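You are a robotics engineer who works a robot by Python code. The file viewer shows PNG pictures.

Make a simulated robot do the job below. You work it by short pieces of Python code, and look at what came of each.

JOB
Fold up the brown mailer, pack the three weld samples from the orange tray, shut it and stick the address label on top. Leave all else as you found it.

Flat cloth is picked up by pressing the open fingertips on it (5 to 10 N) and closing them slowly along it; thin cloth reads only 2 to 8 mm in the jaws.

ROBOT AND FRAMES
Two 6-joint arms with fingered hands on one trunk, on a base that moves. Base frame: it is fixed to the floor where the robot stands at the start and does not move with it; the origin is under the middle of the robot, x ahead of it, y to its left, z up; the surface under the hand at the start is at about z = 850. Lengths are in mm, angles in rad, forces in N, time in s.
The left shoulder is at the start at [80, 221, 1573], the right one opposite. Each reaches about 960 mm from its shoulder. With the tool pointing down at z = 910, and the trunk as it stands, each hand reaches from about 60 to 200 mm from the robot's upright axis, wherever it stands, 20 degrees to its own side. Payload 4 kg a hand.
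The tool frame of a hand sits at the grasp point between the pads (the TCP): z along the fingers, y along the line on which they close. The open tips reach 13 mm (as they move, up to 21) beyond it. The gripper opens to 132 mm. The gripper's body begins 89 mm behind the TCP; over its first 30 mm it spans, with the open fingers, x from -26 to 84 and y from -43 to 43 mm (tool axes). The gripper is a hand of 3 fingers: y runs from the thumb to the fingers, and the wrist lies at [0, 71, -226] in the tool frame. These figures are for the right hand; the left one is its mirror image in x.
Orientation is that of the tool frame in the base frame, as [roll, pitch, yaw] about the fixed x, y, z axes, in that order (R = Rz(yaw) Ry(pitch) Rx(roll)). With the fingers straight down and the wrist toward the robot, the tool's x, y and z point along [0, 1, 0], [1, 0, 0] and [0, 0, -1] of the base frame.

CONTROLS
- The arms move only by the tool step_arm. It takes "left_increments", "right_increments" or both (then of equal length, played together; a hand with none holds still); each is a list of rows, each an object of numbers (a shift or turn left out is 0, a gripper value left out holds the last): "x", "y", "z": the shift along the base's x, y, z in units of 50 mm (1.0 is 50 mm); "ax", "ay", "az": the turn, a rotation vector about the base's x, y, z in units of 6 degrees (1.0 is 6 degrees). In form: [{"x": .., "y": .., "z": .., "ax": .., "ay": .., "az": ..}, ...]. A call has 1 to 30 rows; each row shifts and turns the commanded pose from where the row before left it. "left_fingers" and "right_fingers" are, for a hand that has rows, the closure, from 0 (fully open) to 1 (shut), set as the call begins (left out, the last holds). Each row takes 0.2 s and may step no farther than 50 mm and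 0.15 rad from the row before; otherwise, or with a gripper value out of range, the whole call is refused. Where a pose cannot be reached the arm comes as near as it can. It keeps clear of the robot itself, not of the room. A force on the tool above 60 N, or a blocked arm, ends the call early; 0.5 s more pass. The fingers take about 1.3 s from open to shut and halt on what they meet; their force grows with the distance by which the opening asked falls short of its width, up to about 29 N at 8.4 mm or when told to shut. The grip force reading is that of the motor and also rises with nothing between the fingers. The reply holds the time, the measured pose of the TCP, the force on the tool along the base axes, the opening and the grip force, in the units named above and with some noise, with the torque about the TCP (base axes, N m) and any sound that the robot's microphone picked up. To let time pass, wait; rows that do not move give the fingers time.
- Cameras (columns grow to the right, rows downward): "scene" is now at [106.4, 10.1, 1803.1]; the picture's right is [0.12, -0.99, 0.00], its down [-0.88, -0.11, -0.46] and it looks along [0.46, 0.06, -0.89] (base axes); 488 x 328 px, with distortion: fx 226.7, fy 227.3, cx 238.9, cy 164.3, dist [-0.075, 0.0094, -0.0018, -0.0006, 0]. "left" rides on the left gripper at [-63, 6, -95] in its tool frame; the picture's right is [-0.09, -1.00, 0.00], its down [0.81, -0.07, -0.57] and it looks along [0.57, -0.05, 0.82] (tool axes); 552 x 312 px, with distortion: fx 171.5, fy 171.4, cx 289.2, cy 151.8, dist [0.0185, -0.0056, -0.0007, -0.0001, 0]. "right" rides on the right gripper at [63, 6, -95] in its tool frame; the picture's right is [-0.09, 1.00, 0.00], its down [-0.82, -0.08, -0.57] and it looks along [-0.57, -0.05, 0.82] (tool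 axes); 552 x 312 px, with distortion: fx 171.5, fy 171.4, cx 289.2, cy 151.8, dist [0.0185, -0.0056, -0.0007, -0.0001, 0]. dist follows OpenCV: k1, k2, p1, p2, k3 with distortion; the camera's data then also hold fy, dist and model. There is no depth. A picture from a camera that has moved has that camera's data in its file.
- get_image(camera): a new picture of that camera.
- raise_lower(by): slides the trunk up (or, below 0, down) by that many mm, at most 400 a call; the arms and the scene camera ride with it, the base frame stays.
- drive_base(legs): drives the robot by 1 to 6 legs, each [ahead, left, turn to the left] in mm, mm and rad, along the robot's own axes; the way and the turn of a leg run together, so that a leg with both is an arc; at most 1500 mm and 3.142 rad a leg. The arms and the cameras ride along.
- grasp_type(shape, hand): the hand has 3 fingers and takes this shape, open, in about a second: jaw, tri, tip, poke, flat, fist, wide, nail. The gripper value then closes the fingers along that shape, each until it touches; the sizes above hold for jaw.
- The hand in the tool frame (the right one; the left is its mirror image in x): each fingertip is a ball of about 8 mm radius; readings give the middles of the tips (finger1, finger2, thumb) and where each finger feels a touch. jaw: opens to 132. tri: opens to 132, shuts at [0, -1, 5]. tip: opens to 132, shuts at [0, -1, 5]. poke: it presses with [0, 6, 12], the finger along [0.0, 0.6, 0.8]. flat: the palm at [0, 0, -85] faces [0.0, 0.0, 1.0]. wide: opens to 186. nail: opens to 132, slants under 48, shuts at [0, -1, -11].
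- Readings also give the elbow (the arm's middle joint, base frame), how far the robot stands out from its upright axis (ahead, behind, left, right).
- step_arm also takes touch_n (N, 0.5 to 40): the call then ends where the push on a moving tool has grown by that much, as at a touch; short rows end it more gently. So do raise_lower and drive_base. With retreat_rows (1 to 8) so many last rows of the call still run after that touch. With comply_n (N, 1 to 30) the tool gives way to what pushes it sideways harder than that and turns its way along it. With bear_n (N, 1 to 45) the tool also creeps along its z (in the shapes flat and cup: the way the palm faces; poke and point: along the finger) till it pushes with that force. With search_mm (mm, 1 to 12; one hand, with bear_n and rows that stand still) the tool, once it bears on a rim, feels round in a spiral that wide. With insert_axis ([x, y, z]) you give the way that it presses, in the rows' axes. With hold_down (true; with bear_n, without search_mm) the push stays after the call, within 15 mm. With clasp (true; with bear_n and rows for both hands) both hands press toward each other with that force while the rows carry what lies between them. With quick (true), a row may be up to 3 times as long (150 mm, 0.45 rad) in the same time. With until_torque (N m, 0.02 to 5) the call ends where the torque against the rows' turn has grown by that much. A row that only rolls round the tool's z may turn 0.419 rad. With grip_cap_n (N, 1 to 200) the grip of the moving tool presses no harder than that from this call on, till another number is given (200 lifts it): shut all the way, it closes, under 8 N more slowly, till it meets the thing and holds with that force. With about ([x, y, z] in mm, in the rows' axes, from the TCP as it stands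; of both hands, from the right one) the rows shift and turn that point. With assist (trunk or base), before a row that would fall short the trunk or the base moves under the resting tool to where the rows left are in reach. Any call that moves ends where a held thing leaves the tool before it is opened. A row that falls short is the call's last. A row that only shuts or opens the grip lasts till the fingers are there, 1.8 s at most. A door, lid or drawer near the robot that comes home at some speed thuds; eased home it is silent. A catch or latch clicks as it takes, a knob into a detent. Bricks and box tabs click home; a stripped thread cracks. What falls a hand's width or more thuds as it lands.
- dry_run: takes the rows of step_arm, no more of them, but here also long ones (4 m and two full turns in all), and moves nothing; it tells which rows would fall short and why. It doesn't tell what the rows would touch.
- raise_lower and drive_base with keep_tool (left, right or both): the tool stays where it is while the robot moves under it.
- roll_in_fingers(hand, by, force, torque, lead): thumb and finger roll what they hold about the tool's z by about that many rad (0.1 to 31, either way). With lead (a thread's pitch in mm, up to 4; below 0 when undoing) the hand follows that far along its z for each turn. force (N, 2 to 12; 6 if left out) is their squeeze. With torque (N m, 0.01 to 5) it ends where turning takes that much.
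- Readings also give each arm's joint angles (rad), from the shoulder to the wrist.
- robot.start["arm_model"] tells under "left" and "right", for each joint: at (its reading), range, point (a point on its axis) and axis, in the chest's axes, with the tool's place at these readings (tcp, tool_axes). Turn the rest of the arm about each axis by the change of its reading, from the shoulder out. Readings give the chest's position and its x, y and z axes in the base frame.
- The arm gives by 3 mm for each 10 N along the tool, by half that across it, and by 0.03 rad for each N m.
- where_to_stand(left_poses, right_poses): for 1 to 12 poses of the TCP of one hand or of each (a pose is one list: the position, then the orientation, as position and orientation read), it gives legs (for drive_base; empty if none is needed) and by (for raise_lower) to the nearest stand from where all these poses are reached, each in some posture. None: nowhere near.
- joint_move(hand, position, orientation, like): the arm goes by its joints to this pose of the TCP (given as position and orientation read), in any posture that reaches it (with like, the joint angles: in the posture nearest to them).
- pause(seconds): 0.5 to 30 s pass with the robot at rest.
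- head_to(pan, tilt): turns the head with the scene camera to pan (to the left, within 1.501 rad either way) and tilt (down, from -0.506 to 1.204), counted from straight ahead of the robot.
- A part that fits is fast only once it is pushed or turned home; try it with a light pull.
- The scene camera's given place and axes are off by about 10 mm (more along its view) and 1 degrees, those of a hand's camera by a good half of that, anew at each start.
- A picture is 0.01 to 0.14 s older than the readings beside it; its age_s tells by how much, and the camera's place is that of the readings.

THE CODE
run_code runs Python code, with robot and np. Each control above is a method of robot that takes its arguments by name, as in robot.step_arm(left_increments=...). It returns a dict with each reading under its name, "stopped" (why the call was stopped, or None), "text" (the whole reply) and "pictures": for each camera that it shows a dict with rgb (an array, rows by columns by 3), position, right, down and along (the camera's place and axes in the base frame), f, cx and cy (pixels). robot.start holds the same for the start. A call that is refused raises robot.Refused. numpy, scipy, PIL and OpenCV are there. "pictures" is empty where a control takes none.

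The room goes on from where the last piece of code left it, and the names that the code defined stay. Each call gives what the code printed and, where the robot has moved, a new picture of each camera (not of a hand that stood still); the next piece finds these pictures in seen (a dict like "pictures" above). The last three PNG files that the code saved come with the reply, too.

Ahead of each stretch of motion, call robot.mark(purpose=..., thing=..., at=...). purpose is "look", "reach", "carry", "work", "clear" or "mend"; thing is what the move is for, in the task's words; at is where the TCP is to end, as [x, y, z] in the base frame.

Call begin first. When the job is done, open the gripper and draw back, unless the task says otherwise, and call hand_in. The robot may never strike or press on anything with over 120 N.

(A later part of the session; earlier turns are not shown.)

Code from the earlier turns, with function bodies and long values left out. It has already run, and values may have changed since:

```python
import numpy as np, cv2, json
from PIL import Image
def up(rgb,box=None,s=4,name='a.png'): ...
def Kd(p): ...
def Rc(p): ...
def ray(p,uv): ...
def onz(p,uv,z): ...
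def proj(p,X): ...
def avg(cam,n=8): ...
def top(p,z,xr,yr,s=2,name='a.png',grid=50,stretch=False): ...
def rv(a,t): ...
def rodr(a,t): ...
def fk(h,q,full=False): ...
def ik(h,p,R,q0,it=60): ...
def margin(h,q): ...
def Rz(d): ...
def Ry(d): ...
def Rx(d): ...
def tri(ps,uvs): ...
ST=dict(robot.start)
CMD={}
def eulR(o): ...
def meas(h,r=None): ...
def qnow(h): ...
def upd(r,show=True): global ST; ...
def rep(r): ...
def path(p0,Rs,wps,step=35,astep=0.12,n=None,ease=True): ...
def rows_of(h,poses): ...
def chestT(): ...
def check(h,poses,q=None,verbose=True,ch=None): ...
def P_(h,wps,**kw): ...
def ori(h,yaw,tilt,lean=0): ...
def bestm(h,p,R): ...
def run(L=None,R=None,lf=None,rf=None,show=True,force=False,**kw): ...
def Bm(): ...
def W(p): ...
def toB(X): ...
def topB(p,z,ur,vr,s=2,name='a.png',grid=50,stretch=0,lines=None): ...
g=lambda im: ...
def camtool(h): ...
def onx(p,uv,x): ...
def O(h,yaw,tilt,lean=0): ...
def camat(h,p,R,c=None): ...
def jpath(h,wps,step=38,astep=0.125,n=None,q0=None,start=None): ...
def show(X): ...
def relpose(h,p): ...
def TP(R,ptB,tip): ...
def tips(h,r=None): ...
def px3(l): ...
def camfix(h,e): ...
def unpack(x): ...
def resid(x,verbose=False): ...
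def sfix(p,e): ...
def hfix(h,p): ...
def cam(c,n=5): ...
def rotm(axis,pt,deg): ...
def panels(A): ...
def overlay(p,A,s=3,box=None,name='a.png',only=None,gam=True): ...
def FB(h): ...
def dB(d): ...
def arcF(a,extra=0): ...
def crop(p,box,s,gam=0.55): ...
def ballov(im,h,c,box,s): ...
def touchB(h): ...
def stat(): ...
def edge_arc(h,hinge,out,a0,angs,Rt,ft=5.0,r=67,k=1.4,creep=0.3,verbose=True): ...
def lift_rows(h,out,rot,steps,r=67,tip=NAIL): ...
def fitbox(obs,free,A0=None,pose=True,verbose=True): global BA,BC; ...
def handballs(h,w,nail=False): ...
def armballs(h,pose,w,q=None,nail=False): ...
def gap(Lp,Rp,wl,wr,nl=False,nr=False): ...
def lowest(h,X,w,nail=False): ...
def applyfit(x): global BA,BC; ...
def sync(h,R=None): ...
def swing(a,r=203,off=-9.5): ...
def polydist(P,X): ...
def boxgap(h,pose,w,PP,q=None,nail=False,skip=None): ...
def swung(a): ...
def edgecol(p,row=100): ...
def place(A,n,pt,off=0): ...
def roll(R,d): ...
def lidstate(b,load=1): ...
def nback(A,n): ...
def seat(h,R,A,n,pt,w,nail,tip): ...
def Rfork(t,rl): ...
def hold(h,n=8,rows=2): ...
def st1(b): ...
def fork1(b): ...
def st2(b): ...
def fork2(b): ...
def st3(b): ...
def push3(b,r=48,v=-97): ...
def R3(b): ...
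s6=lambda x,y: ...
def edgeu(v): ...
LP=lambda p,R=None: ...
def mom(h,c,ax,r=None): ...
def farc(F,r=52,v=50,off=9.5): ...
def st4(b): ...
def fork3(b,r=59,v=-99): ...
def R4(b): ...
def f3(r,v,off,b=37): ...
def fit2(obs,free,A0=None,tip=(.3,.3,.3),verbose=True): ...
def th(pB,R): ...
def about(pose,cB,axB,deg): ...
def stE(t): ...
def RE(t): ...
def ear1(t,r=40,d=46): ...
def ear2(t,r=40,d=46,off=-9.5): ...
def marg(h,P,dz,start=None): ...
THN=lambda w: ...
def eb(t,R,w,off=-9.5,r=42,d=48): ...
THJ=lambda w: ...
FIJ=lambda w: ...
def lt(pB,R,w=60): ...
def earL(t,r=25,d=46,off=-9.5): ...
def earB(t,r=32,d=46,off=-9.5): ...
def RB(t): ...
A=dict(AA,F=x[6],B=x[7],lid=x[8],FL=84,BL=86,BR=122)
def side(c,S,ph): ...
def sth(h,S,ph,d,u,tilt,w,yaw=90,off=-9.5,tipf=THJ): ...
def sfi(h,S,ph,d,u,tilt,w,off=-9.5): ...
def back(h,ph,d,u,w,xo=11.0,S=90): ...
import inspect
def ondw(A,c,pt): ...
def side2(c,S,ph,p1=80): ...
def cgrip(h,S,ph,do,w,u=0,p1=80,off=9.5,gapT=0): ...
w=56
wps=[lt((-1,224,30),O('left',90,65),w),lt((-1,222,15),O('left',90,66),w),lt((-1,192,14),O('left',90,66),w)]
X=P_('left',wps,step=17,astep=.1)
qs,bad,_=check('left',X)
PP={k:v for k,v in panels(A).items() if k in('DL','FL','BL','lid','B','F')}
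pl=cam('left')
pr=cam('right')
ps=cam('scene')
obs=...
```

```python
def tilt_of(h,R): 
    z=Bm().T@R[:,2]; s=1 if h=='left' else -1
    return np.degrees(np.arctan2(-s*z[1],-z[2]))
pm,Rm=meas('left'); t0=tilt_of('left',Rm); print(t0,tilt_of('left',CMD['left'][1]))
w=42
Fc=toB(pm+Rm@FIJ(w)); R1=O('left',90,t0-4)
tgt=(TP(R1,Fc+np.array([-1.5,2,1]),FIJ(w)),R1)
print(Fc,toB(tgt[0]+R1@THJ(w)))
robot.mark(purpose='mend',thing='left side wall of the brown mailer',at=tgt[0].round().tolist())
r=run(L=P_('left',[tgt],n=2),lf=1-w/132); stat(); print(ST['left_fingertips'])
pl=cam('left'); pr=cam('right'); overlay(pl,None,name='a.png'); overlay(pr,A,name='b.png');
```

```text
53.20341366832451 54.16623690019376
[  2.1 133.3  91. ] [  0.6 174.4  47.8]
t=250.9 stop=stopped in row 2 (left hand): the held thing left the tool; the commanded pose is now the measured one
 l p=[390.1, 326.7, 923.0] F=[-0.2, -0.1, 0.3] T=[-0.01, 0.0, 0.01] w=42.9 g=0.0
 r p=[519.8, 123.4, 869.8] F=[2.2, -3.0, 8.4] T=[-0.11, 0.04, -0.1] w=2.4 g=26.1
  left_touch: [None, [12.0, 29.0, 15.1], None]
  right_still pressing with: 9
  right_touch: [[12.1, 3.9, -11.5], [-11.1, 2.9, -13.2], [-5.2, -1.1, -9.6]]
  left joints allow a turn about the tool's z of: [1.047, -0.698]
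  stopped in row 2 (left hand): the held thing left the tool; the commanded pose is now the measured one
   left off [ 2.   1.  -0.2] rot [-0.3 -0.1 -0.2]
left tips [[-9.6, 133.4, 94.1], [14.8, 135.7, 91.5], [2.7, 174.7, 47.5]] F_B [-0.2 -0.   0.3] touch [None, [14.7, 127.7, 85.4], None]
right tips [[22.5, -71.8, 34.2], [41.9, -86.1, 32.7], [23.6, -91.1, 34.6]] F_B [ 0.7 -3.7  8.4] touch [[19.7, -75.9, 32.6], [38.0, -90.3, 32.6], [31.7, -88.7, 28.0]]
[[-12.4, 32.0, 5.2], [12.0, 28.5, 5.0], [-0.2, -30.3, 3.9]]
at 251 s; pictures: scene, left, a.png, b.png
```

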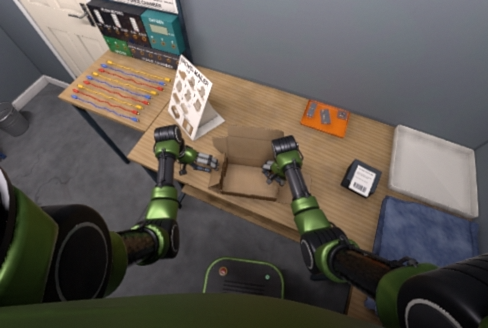

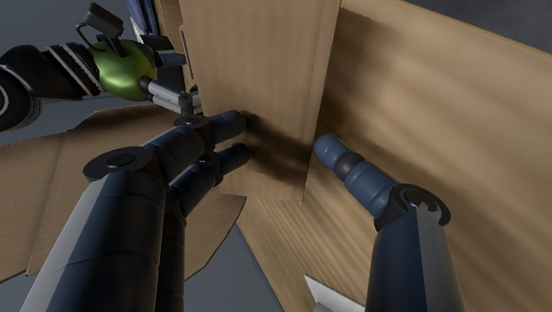

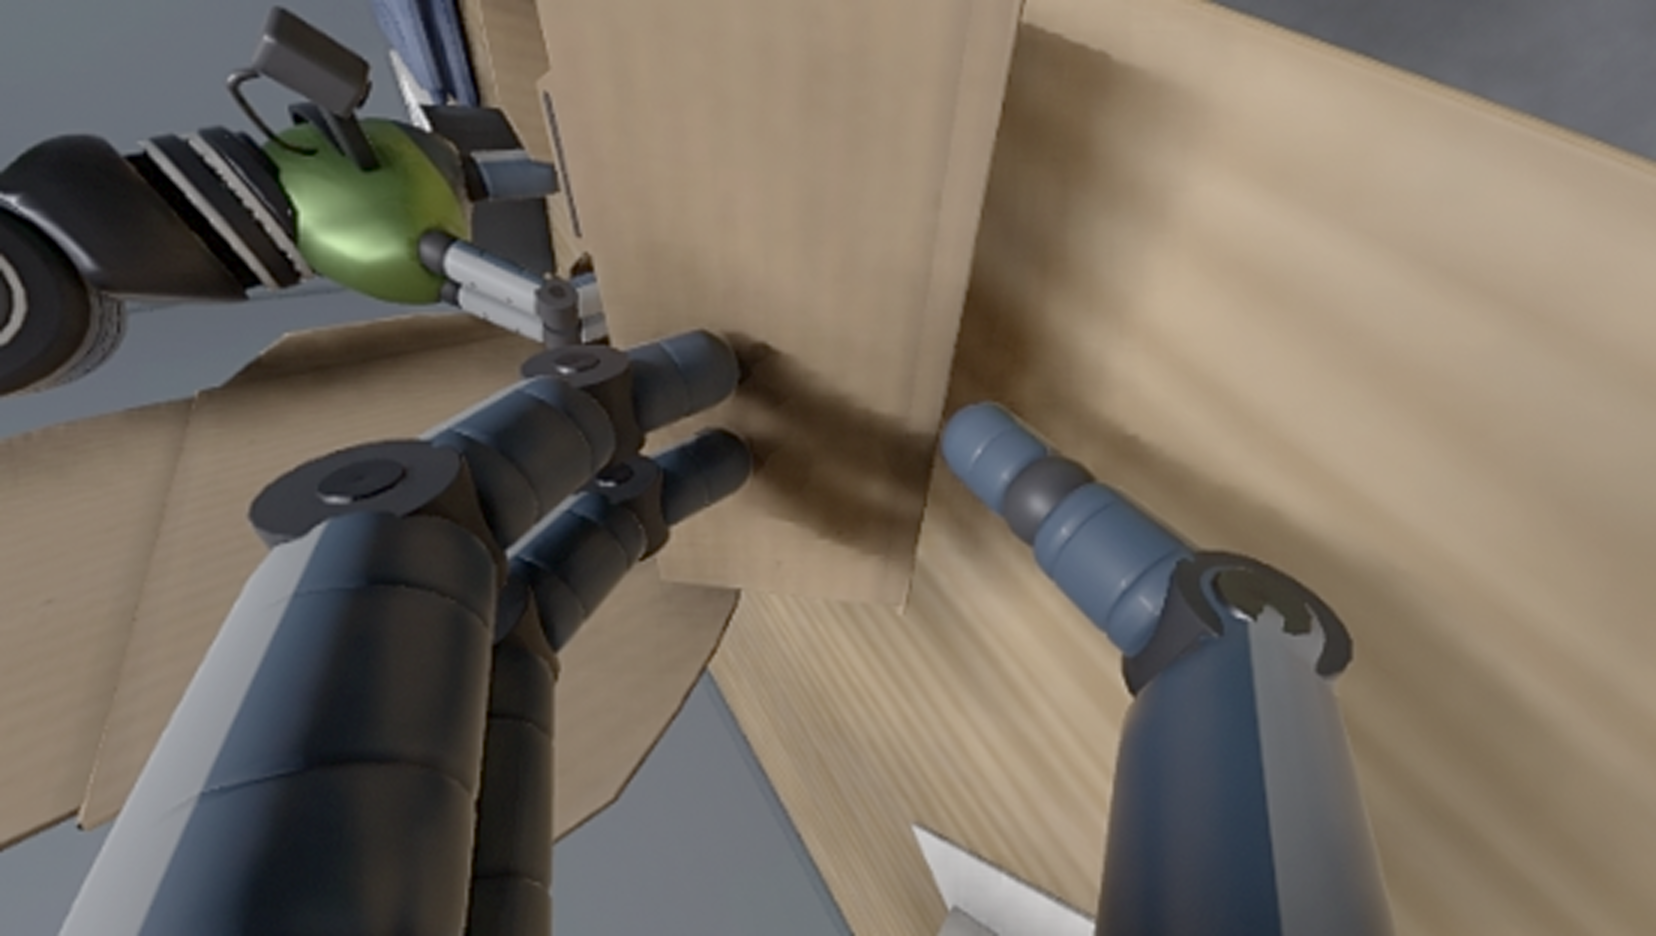

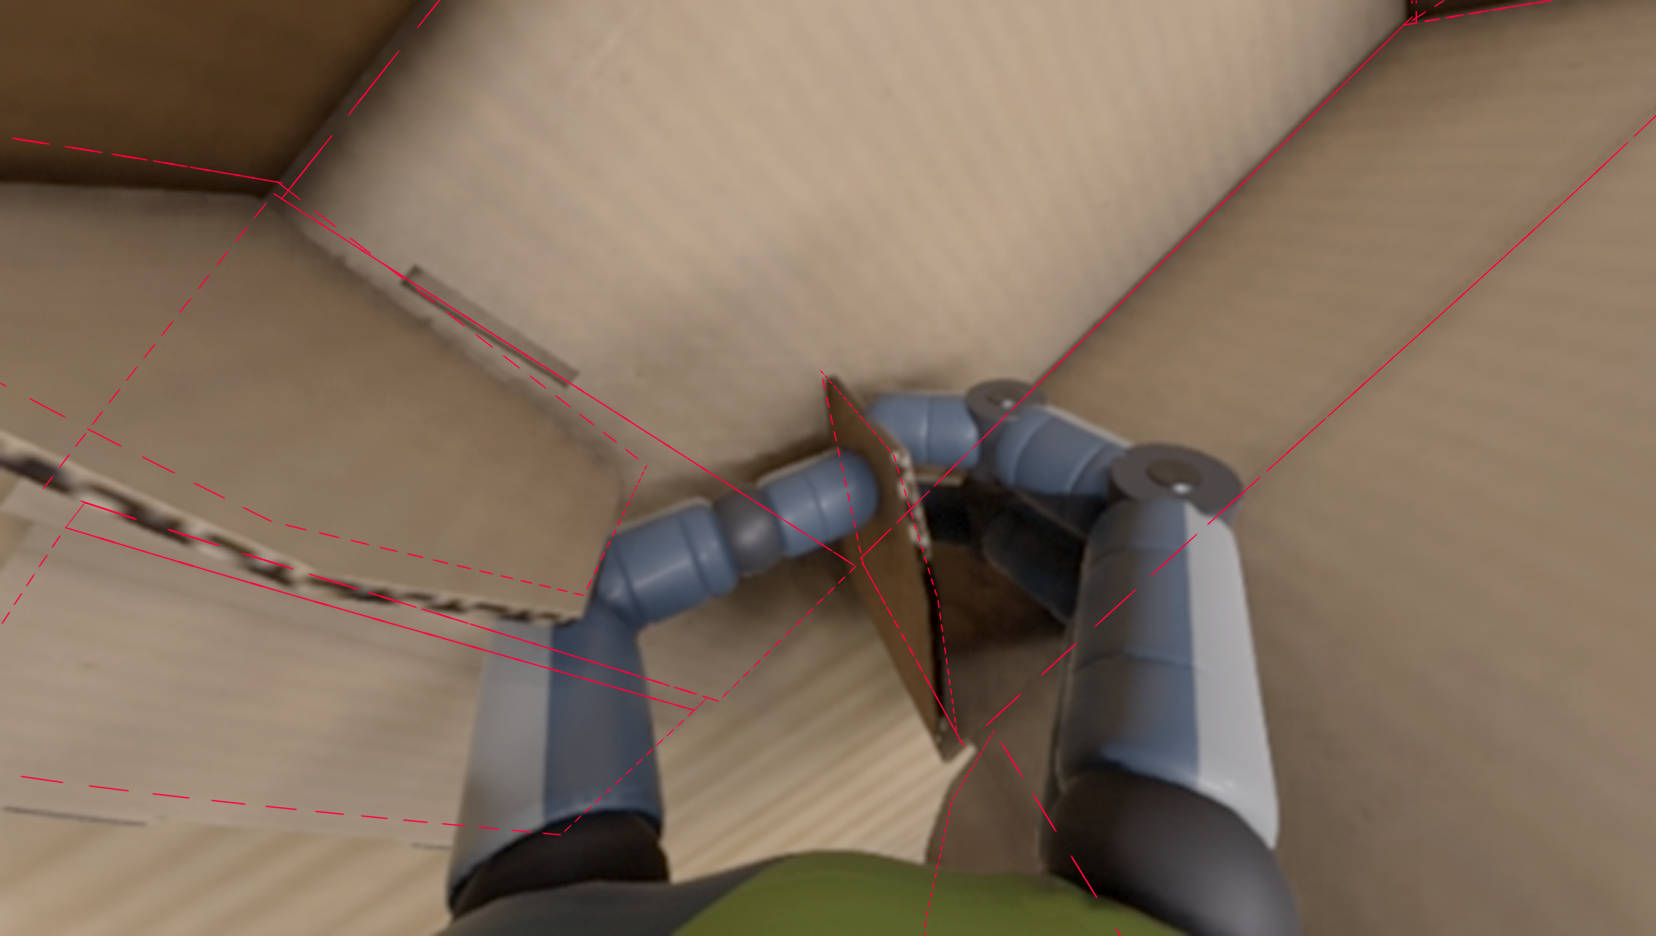

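```python
obs=[(pl,'SL2',(67.5,256,-1),(662,580)),(pl,'SL2',((70,190,-1),(67.5,256,-1)),(860,603)),(pl,'SL',(75,183.5,0),(903,610)),(pl,'SL2',((-67.5,256,-1),(67.5,256,-1)),(541,30)),(pl,'SL2',((-67.5,256,-1),(67.5,256,-1)),(605,310)),
 (pl,'SL1',((-70,184,-1),(70,184,-1)),(1022,15)),(pl,'SL1',((-70,184,-1),(70,184,-1)),(955,355)),(pl,'SL2',(-24,256,-1),(591,254)),(pl,'SL2',(-54,256,-1),(549,68)),
 (pl,'lid',(144,104.5),(740,590)),(pl,'lid',(288,104.5),(80,815)),(pl,'lid',(288,-104.5),(197,396)),
 (pr,'base',(-54,-109.3),(408,274)),(pr,'base',(-24,-109.3),(573,379)),(pr,'base',((74,-100),(74,100)),(1200,226)),(pr,'B',(140,-112.5),(948,755)),(pr,'base',(74,112.5),(1406,25)),(pr,'base',(-74,-112.5),(268,198))]
x=fit2(obs,['SL','SL1','SL2','lid','B'],dict(A,SL=42,SL1=80,SL2=10),tip=(1.5,1.5,1.5))
applyfit(x); A.update(SL=x[6],SL1=x[7],SL2=x[8],lid=x[9],B=x[10])
t=tips('left'); print(t,[ondw(A,'L',q) for q in t]); print(panels(A)['SL1'][:,1:], panels(A)['SL2'][:,1:])
overlay(pl,A,name='a.png');
```

```text
shift [-2.  -4.2  0.2] pitch,roll,lift [0.3 0.4 0.2] {'SL': 41.3, 'SL1': 77.1, 'SL2': 12.4, 'lid': 9.0, 'B': 82.5} res [ -0.4   1.1  -0.2  -0.3   0.2   0.7  -0.3  -1.   -1.2   0.8   2.3   0.9
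  -1.4  -1.6 -16.1   0.    0.4   2.   -1.9   2.7   0.3   0.2  -0.7   0.2
   3.8   0.1  -0.5  -0.   -2.1  -0.2]
[[ -7.1 137.6  94.1]
 [ 17.3 139.9  91.5]
 [  5.4 179.   47.5]] [(np.float64(49.06546997630869), np.float64(-8.128121913647666)), (np.float64(45.66987673523648), np.float64(-8.187693247608218)), (np.float64(-13.187160790942958), np.float64(-9.043258212308022))]
[[166.6  45.9]
 [166.6  45.9]
 [163.5  51.6]
 [163.5  51.6]] [[163.5  51.6]
 [163.5  51.6]
 [120.4 101.6]
 [120.4 101.6]]
at 251 s; pictures: a.png
```

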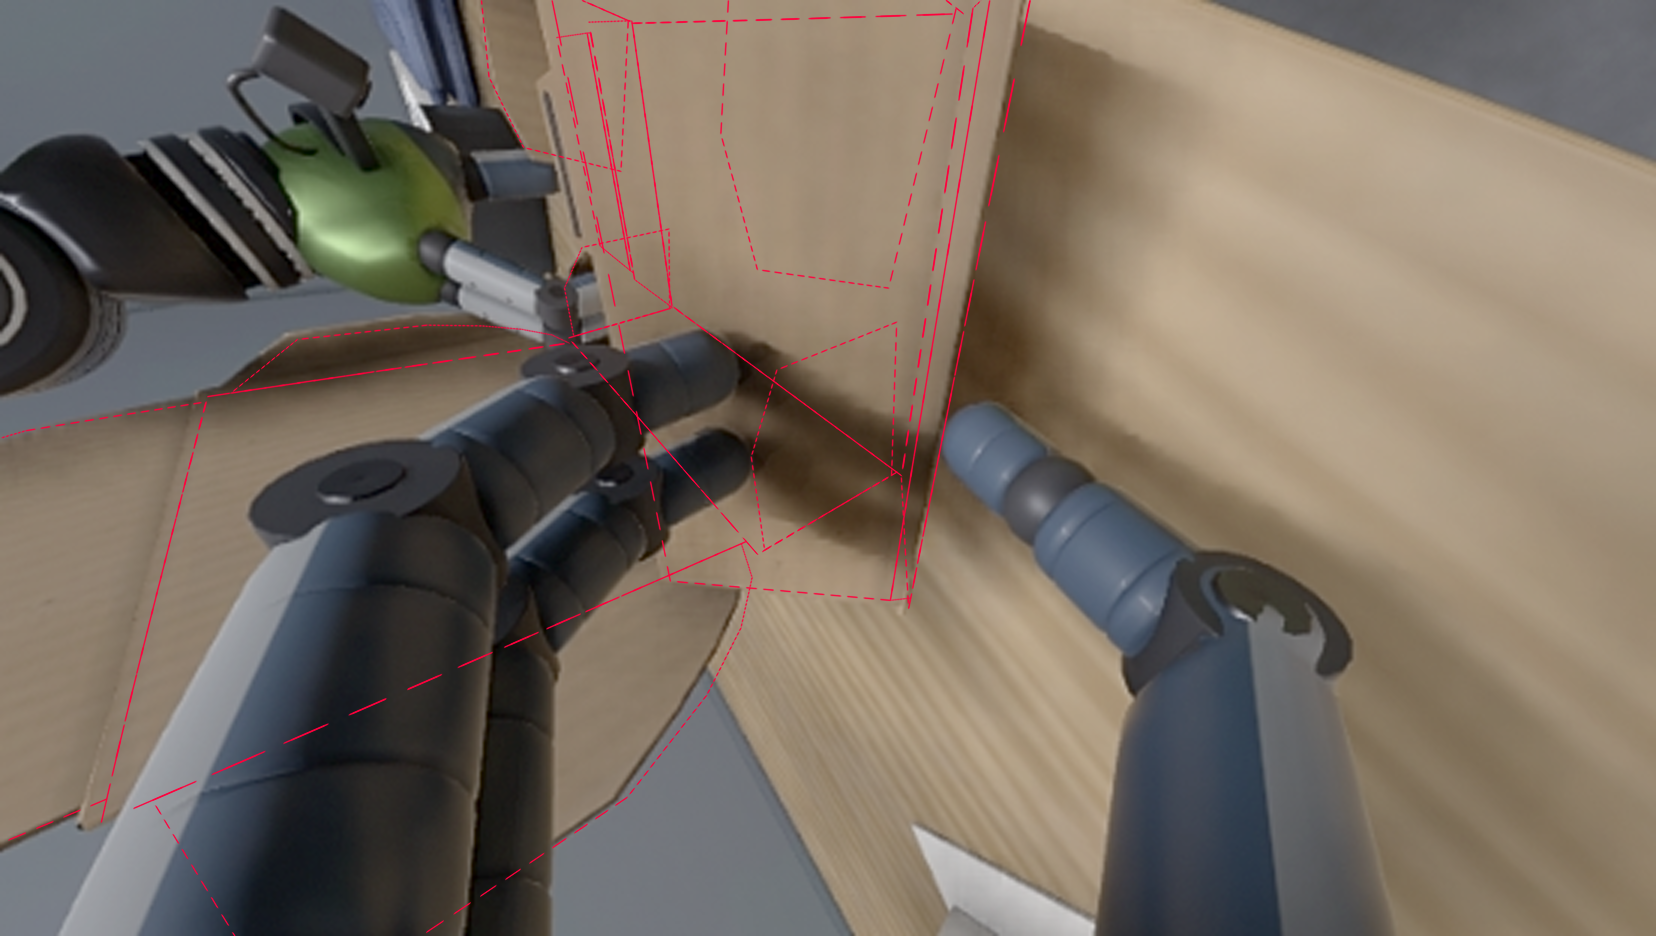

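```python
w=54; wps=[]
for S,ph,do,gp in [(42,97,66,3.5),(44,100,58,2),(54,99,56,0),(65,98,54,0),(76,98,51,0),(87,99,48,0)]:
    P,inf=cgrip('left',S,ph,do,w,u=2,p1=80,off=9,gapT=gp); wps.append(P); print(S,inf)
X=P_('left',wps,step=14,astep=.09); print(len(X))
robot.mark(purpose='work',thing='left side wall of the brown mailer',at=X[-1][0].round().tolist())
r=run(L=X,lf=1-w/132,touch_n=8); stat(); print(ST['left_fingertips'])
pl=cam('left'); pr=cam('right'); overlay(pl,dict(A,**side2('L',87,99)),name='a.png'); overlay(pr,A,name='b.png');
```

```text
42 (51.2, 52.7, [2.0, 173.0, 36.0], [2.0, 130.0, 92.0])
44 (52.0, 54.9, [2.0, 165.0, 33.0], [2.0, 124.0, 91.0])
54 (53.5, 47.1, [2.0, 156.0, 41.0], [2.0, 107.0, 93.0])
65 (52.8, 38.6, [2.0, 146.0, 46.0], [2.0, 91.0, 90.0])
76 (52.0, 30.2, [2.0, 137.0, 48.0], [2.0, 75.0, 84.0])
87 (51.2, 21.1, [2.0, 127.0, 48.0], [2.0, 61.0, 74.0])
8
t=254.6 stop=stopped in row 8 (left hand): the force on the tool changed by as much as was asked; the commanded pose now lies on the row's line, as far along as the tool got
 l p=[415.9, 269.4, 917.7] F=[-1.4, 3.5, -0.1] T=[0.01, -0.03, 0.02] w=55.5 g=0.0
 r p=[519.9, 123.4, 870.4] F=[1.6, -3.3, 8.9] T=[-0.13, 0.01, -0.13] w=2.0 g=25.7
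  left_touch: [[-10.1, 35.8, 15.2], [11.9, 36.2, 15.0], [-0.1, -29.7, 6.6]]
  right_still pressing with: 9
  right_touch: [[11.9, 3.7, -13.0], [-11.3, 3.3, -12.7], [-4.2, -1.3, -9.6]]
  left joints allow a turn about the tool's z of: [1.396, -0.524]
  stopped in row 8 (left hand): the force on the tool changed by as much as was asked; the commanded pose now lies on the row's line, as far along as the tool got
   left off [-1.   4.6  2.4] rot [-1.9 -0.8  0.2]
left tips [[-8.8, 63.7, 76.7], [15.0, 65.5, 77.1], [3.4, 132.3, 49.7]] F_B [ 0.3  3.8 -0.1] touch [[-6.8, 60.5, 67.9], [15.2, 60.3, 68.2], [2.9, 124.2, 50.1]]
right tips [[24.3, -67.7, 34.8], [43.7, -82.1, 33.3], [25.3, -87.0, 35.2]] F_B [-0.  -3.7  8.9] touch [[21.3, -72.6, 34.4], [40.3, -85.9, 32.9], [32.6, -84.2, 28.6]]
[[-12.1, 36.3, 5.9], [11.7, 34.9, 4.8], [0.4, -37.3, 3.8]]
at 255 s; pictures: scene, left, a.png, b.png
```

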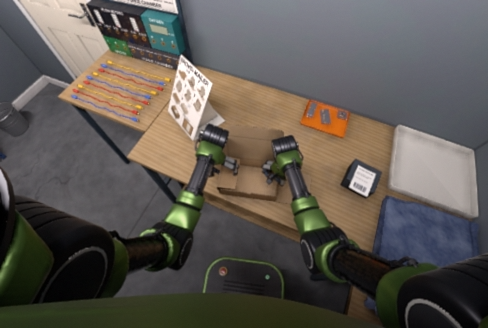

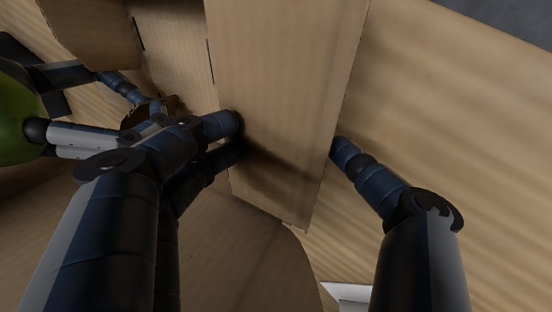

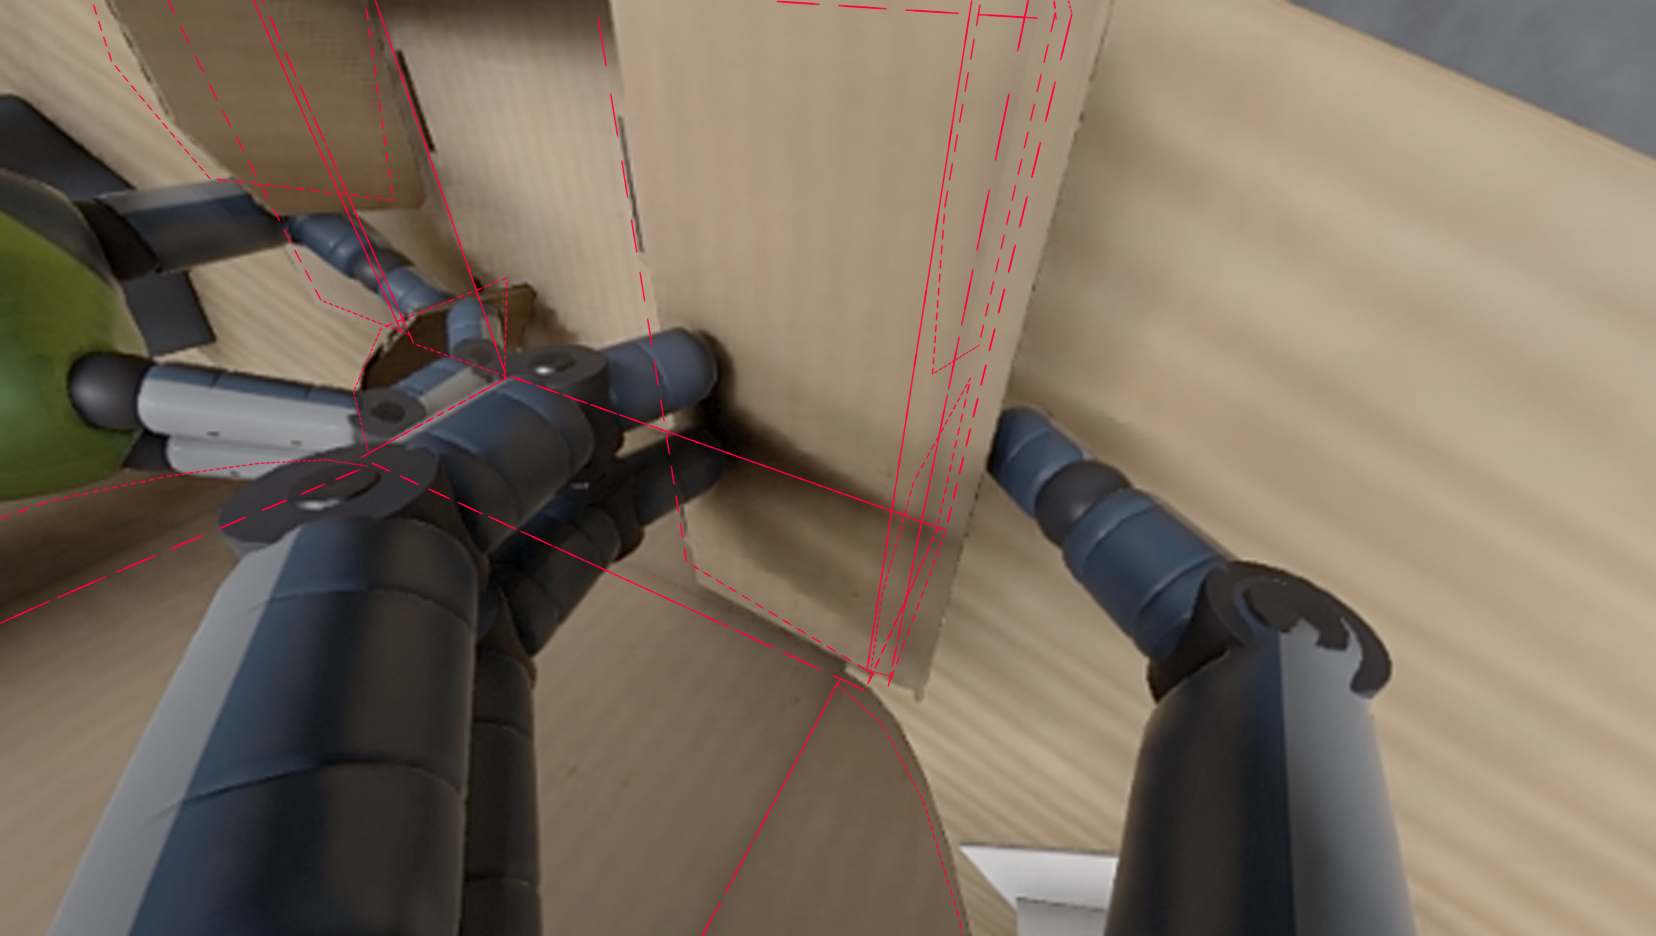

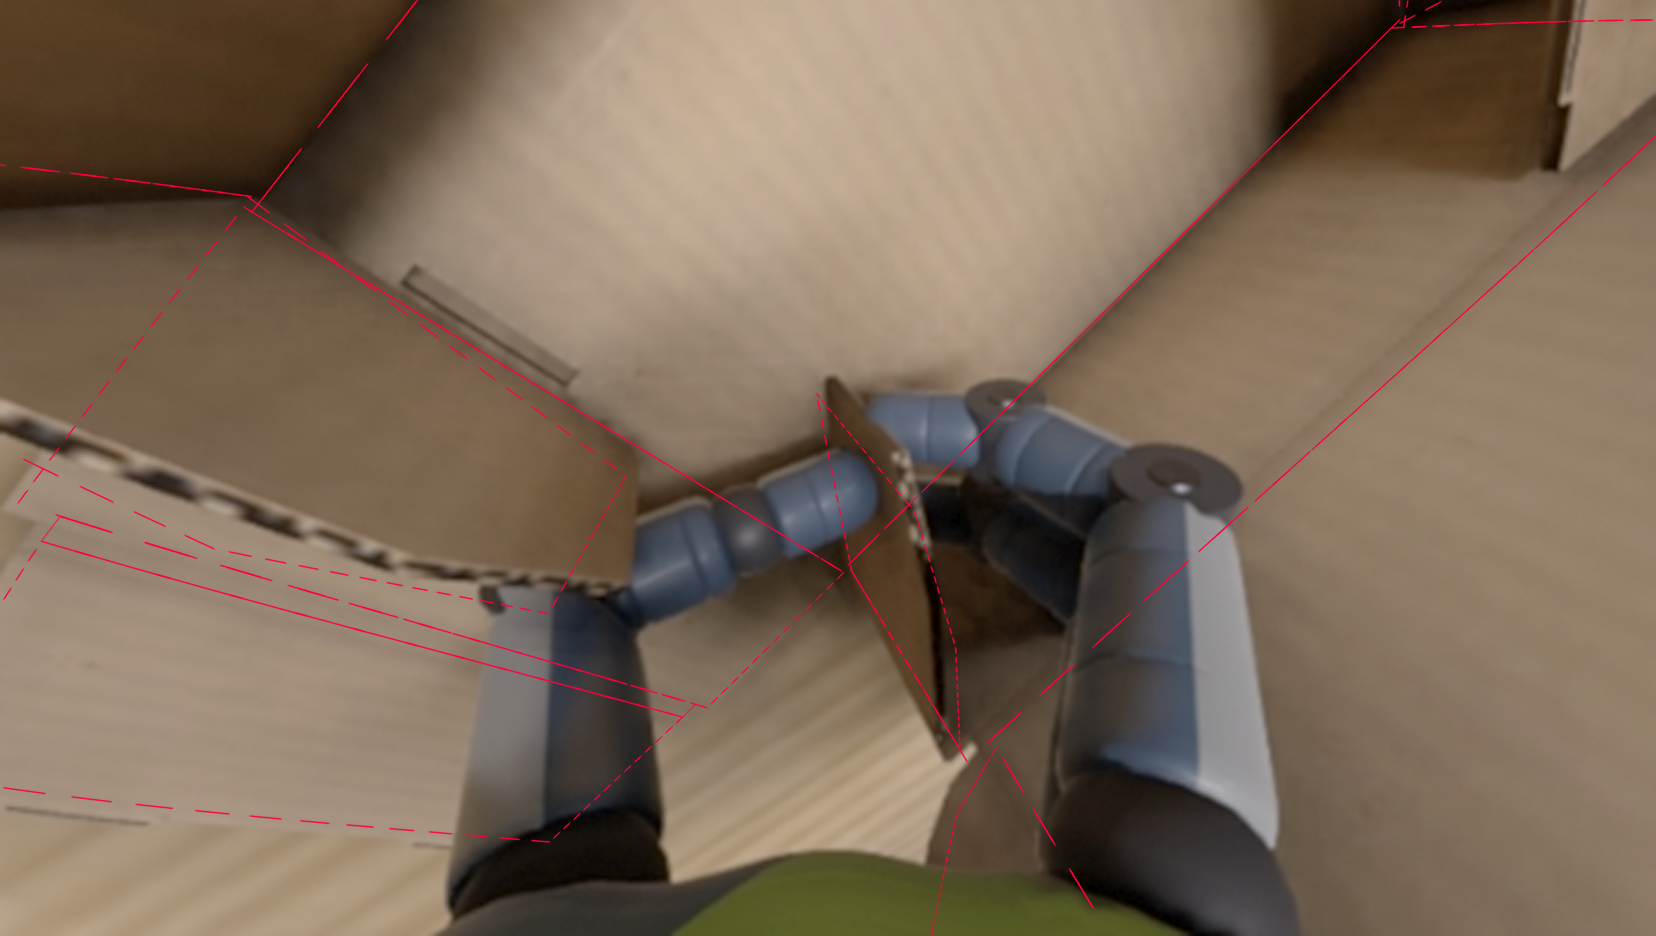

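```python
ps=cam('scene')
obs=[(pl,'SL2',(67.5,256,-1),(697,582)),(pl,'SL2',((70,190,-1),(67.5,256,-1)),(840,662)),(pl,'SL',(75,183.5,0),(920,700)),(pl,'SL2',((-67.5,256,-1),(67.5,256,-1)),(612,30)),(pl,'SL2',((-67.5,256,-1),(67.5,256,-1)),(656,300)),
 (pl,'SL1',((-70,184,-1),(70,184,-1)),(1110,15)),(pl,'SL1',((-70,184,-1),(70,184,-1)),(1015,365)),(pl,'SL2',(-24,256,-1),(650,268)),
 (pl,'base',(-54,-109.3),(400,52)),(pl,'base',(-24,-109.3),(433,150)),(pl,'B',((142,-100),(142,100)),(700,600)),(pl,'FR',(-77,-182),(423,205)),(pl,'FR',(-124,-182),(240,180)),
 (pr,'SL2',(67.5,256,-1),(1562,170)),(pr,'SL2',(54,256,-1),(1570,104)),(pr,'B',((142,-100),(142,100)),(1400,345)),
 (pr,'base',(-54,-109.3),(408,274)),(pr,'base',(-24,-109.3),(573,379)),(pr,'base',((74,-100),(74,100)),(1200,222)),(pr,'B',(140,-112.5),(948,755)),(pr,'base',(-74,-112.5),(262,196)),(pr,'FR',(-124,-182),(632,590))]
x=fit2(obs,['SL','SL1','SL2','B','F','FR'],dict(A,SL=82,SL1=80,SL2=22,B=88),tip=(1.5,1.5,1.5))
applyfit(x); A.update(SL=x[6],SL1=x[7],SL2=x[8],B=x[9],F=x[10],FR=x[11],lid=2)
t=tips('left'); print(t,[ondw(A,'L',q) for q in t]); print(panels(A)['SL1'][:,1:], panels(A)['SL2'][:,1:])
overlay(pl,A,name='a.png'); overlay(ps,A,s=8,box=(170,115,310,220),name='c.png');
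```

```text
shift [ 0.6  0.5 -0.2] pitch,roll,lift [ 0.  -0.4  0.7] {'SL': 80.4, 'SL1': 86.9, 'SL2': 15.3, 'B': 89.9, 'F': 81.7, 'FR': 90.7} res [ 0.4  0.1 -1.4 -0.9 -0.7  1.7  0.7 -1.8 -2.7  1.9  3.4 -0.9 -0.7 -0.6
 -0.2  0.2 -2.7  0.   1.6  6.4  0.1 -0.   1.7  0.1 -0.8  2.6  0.5  0.7
 -0.1 -0.3 -0.  -1.  -1.1  0.2 -6.2 -2.2]
[[ -9.6  63.2  76.7]
 [ 14.1  65.1  77.1]
 [  2.3 131.8  49.7]] [(np.float64(56.88891003362414), np.float64(-9.767358703016454)), (np.float64(54.99221792816942), np.float64(-10.095709279726288)), (np.float64(-10.406989936517087), np.float64(20.320185251474605))]
[[126.8  68. ]
 [126.8  68. ]
 [120.5  69.5]
 [120.5  69.5]] [[120.5  69.5]
 [120.5  69.5]
 [ 54.6  66.5]
 [ 54.6  66.5]]
at 255 s; pictures: a.png, c.png
```

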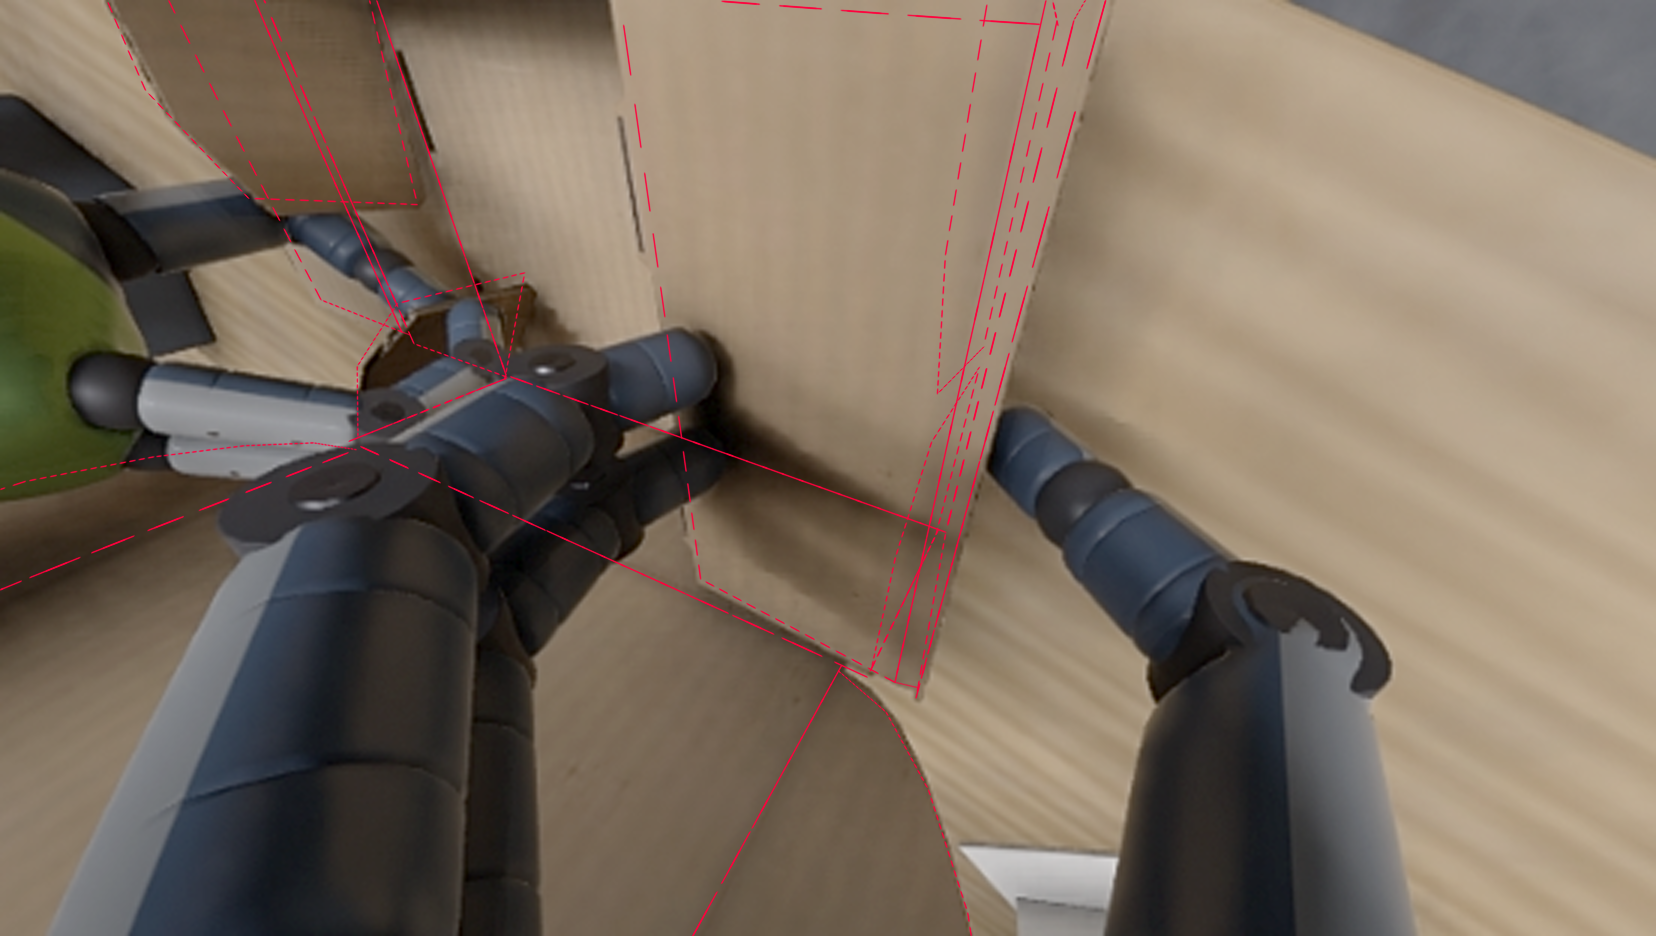

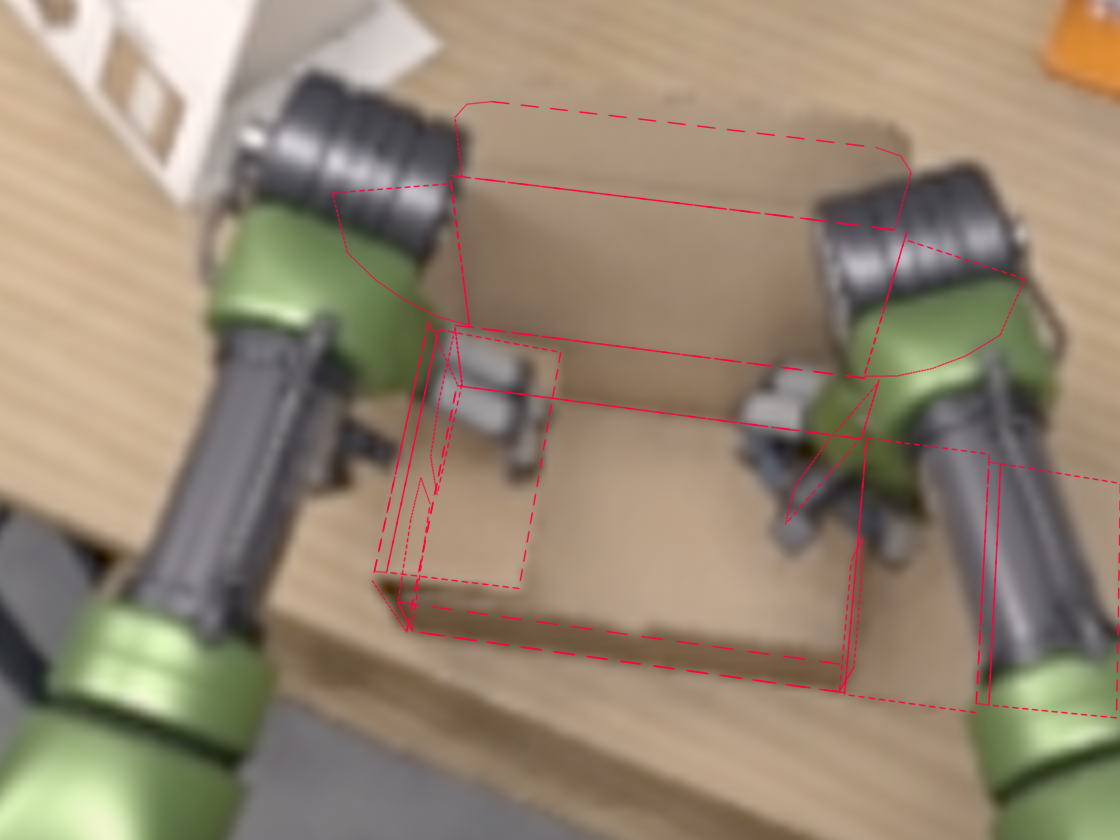

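```python
w=44
wps=[lt((2,126,46),O('left',90,16),w),lt((2,126,41),O('left',90,7),w)]
X=P_('left',wps,n=4)
qs,bad,_=check('left',X)
PP={k:v for k,v in panels(A).items() if k in('DL','lid','B','F','tuck')}
print(boxgap('left',X[-1],w,PP,qs[-1]),gap([X[-1]],[meas('right')],w,2,False,True))
Z=lt((2,124,30),O('left',90,2),9); q2,_,_=check('left',[Z],q=qs[-1]); print(boxgap('left',Z,9,PP,q2[-1]),gap([Z],[meas('right')],9,2,False,True))
robot.mark(purpose='work',thing='left inner wall of the brown mailer',at=X[-1][0].round().tolist())
r=run(L=X,lf=1-w/132); stat(); print(ST['left_fingertips'])
pl=cam('left'); pr=cam('right'); overlay(pl,dict(A,**side2('L',87,126,90)),name='a.png'); overlay(pr,dict(A,**side2('L',87,126,90)),s=6,box=(350,0,552,120),name='b.png');
```

```text
left n 4 min margin 0.24 bad [] q [-0.33, 0.17, 1.44, -0.56, -1.77, -1.34]
{'F': 61, 'B': 49, 'lid': 29, 'tuck': 18, 'DL': 34} [40]
left n 1 min margin 0.26 bad [] q [-0.34, 0.18, 1.37, -0.64, -1.75, -1.31]
{'F': 50, 'B': 48, 'lid': 28, 'tuck': 16, 'DL': 33} [35]
t=256.1 stop=None
 l p=[417.7, 265.0, 909.6] F=[-4.8, -1.5, 25.3] T=[-0.88, -0.31, -0.13] w=48.2 g=5.0
 r p=[520.0, 121.9, 868.3] F=[3.8, -3.2, 8.6] T=[-0.11, 0.06, -0.1] w=2.4 g=26.1
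  left_touch: [[-13.3, 31.6, 13.0], [11.0, 31.1, 12.9], [-0.4, -24.2, 4.9]]
  right_still pressing with: 9
  right_touch: [[12.0, 3.4, -13.6], [-11.1, 4.2, -13.4], [-3.9, -1.0, -8.7]]
  left joints allow a turn about the tool's z of: [1.571, -0.524]
   left off [ 0.5 -1.4 10.7] rot [-2.5 -1.4 -0.4]
left tips [[-10.9, 62.7, 61.4], [13.7, 63.0, 60.4], [2.5, 122.8, 51.9]] F_B [-5.   0.8 25.3] touch [[-11.6, 61.0, 52.3], [12.7, 61.3, 52.4], [1.6, 117.3, 50.7]]
right tips [[23.3, -69.5, 32.7], [42.7, -83.8, 31.3], [24.4, -88.7, 33.1]] F_B [ 2.  -4.5  8.6] touch [[20.0, -74.7, 32.8], [39.5, -87.0, 31.9], [31.7, -85.3, 25.8]]
[[-12.6, 31.5, 3.7], [12.0, 30.8, 4.7], [0.4, -29.5, 2.8]]
at 256 s; pictures: scene, left, a.png, b.png
```

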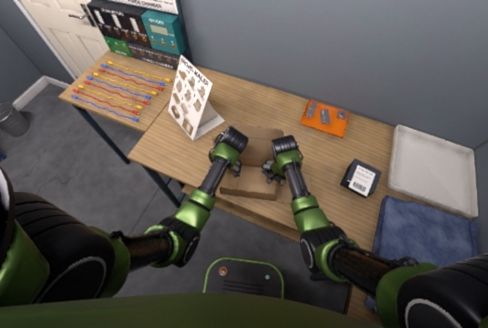

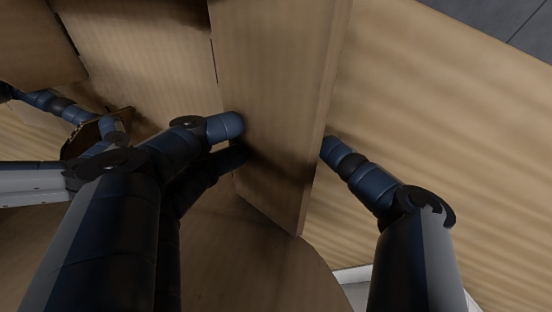

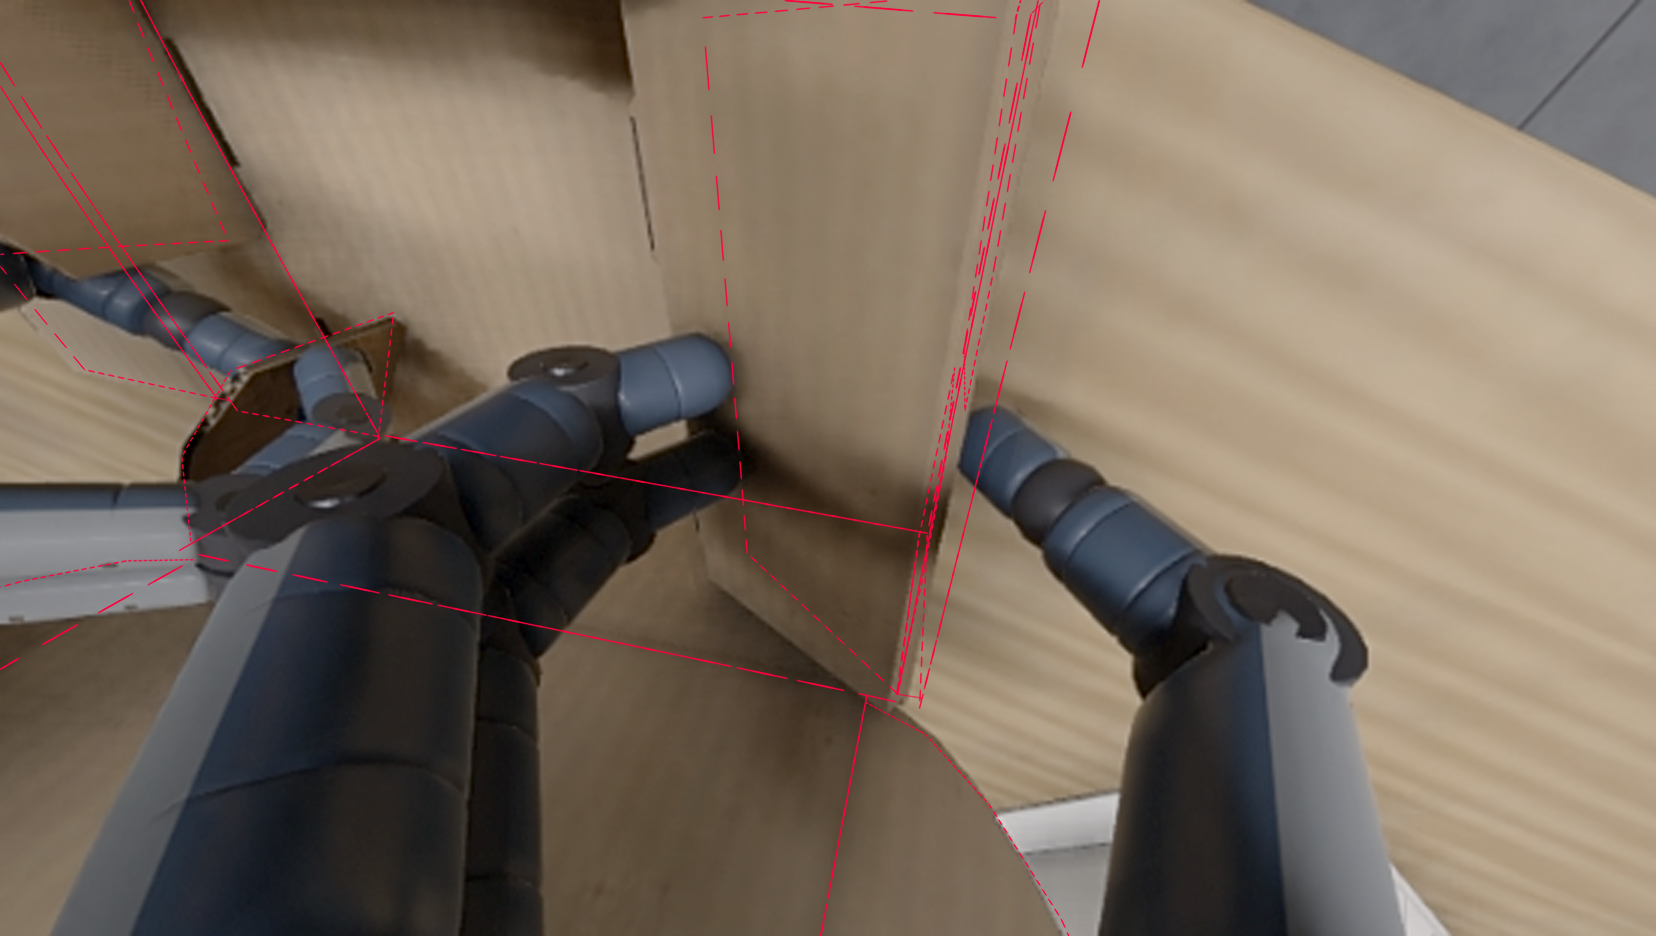

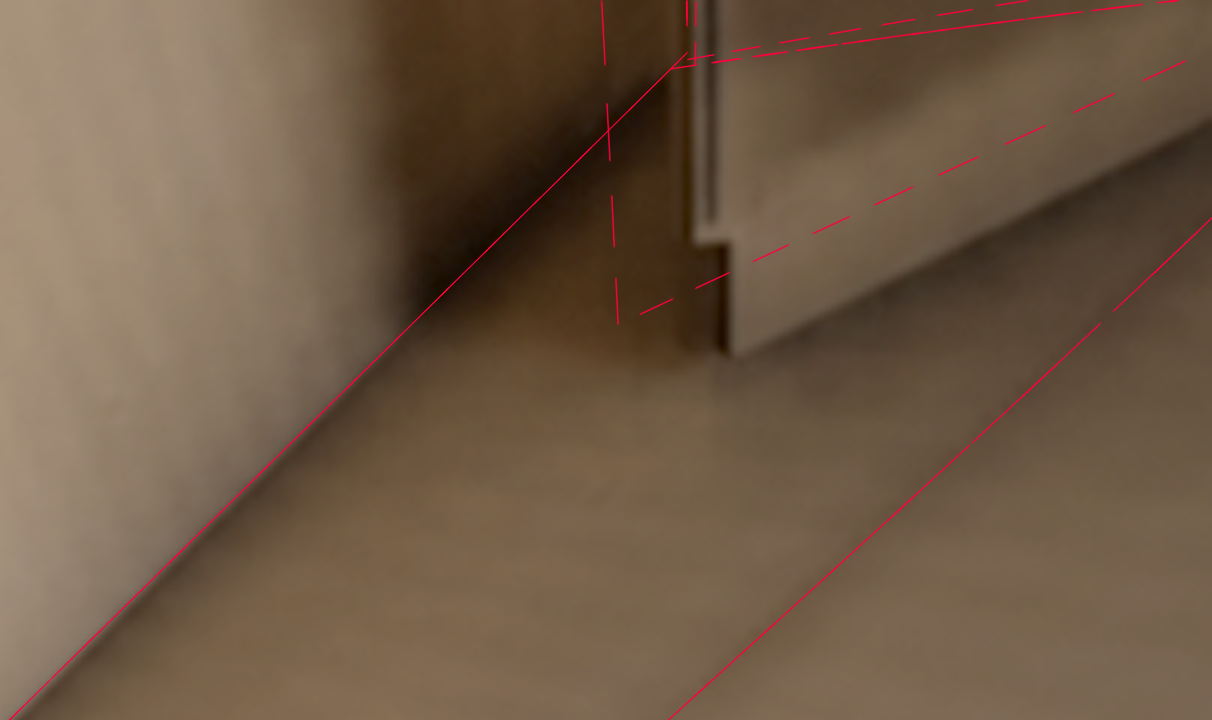

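```python
ps=cam('scene',8); pr=cam('right',8); pl=cam('left',8)
def enh(p,box,s,name,gam=0.5,sig=25):
    im=p.get('rgbf',p['rgb']).astype(np.float32)[box[1]:box[3],box[0]:box[2]]
    im=cv2.resize(im,None,fx=s,fy=s,interpolation=cv2.INTER_CUBIC).clip(1,255)
    L=np.log(im); Lb=cv2.GaussianBlur(L.mean(2),(0,0),sig*s/3)
    out=(L-Lb[...,None]*0.8); out=(out-np.percentile(out,1))/(np.percentile(out,99.5)-np.percentile(out,1))
    Image.fromarray((out.clip(0,1)*255).astype(np.uint8)).save(name)
enh(pr,(380,0,552,90),9,'a.png'); enh(ps,(195,140,275,205),14,'b.png'); enh(pl,(150,0,380,260),5,'c.png')
obs=[(pl,'SL2',(67.5,256,-1),(709,578)),(pl,'SL2',((70,190,-1),(67.5,256,-1)),(840,680)),(pl,'SL',(75,183.5,0),(905,708)),(pl,'SL2',((-67.5,256,-1),(67.5,256,-1)),(625,20)),(pl,'SL2',((-67.5,256,-1),(67.5,256,-1)),(669,310)),
 (pl,'SL1',((-70,184,-1),(70,184,-1)),(1058,15)),(pl,'SL1',((-70,184,-1),(70,184,-1)),(975,375)),(pl,'SL2',(-24,256,-1),(661,266)),
 (pl,'base',(-54,-109.3),(170,40)),(pl,'base',(-24,-109.3),(238,163)),(pl,'FR',(-77,-182),(265,235)),(pl,'FR',(-124,-182),(70,275)),
 (pr,'SL2',(67.5,256,-1),(1050+735/2,358/2)),(pr,'SL2',(54,256,-1),(1050+730/2,243/2)),(pl,'base',((74,-100),(74,100)),(470,452))]
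x=fit2(obs,['SL','SL1','SL2','F','FR'],dict(A,SL=90,SL1=85,SL2=25),tip=(1.5,1.5,1.5))
```

```text
shift [-1.6 -0.9  0.3] pitch,roll,lift [0.7 0.2 0.1] {'SL': 89.8, 'SL1': 39.8, 'SL2': 75.6, 'F': 92.6, 'FR': 88.6} res [-0.7  0.5 -0.  -0.2 -0.3 -0.2 -0.4 -0.5  0.8  0.2  1.5  0.5  0.  -0.6
  0.6  0.6 -1.3 -0.4  0.2 -0.9 -1.  -0.  -0.6 -0.2]
at 256 s; pictures: a.png, b.png, c.png
```

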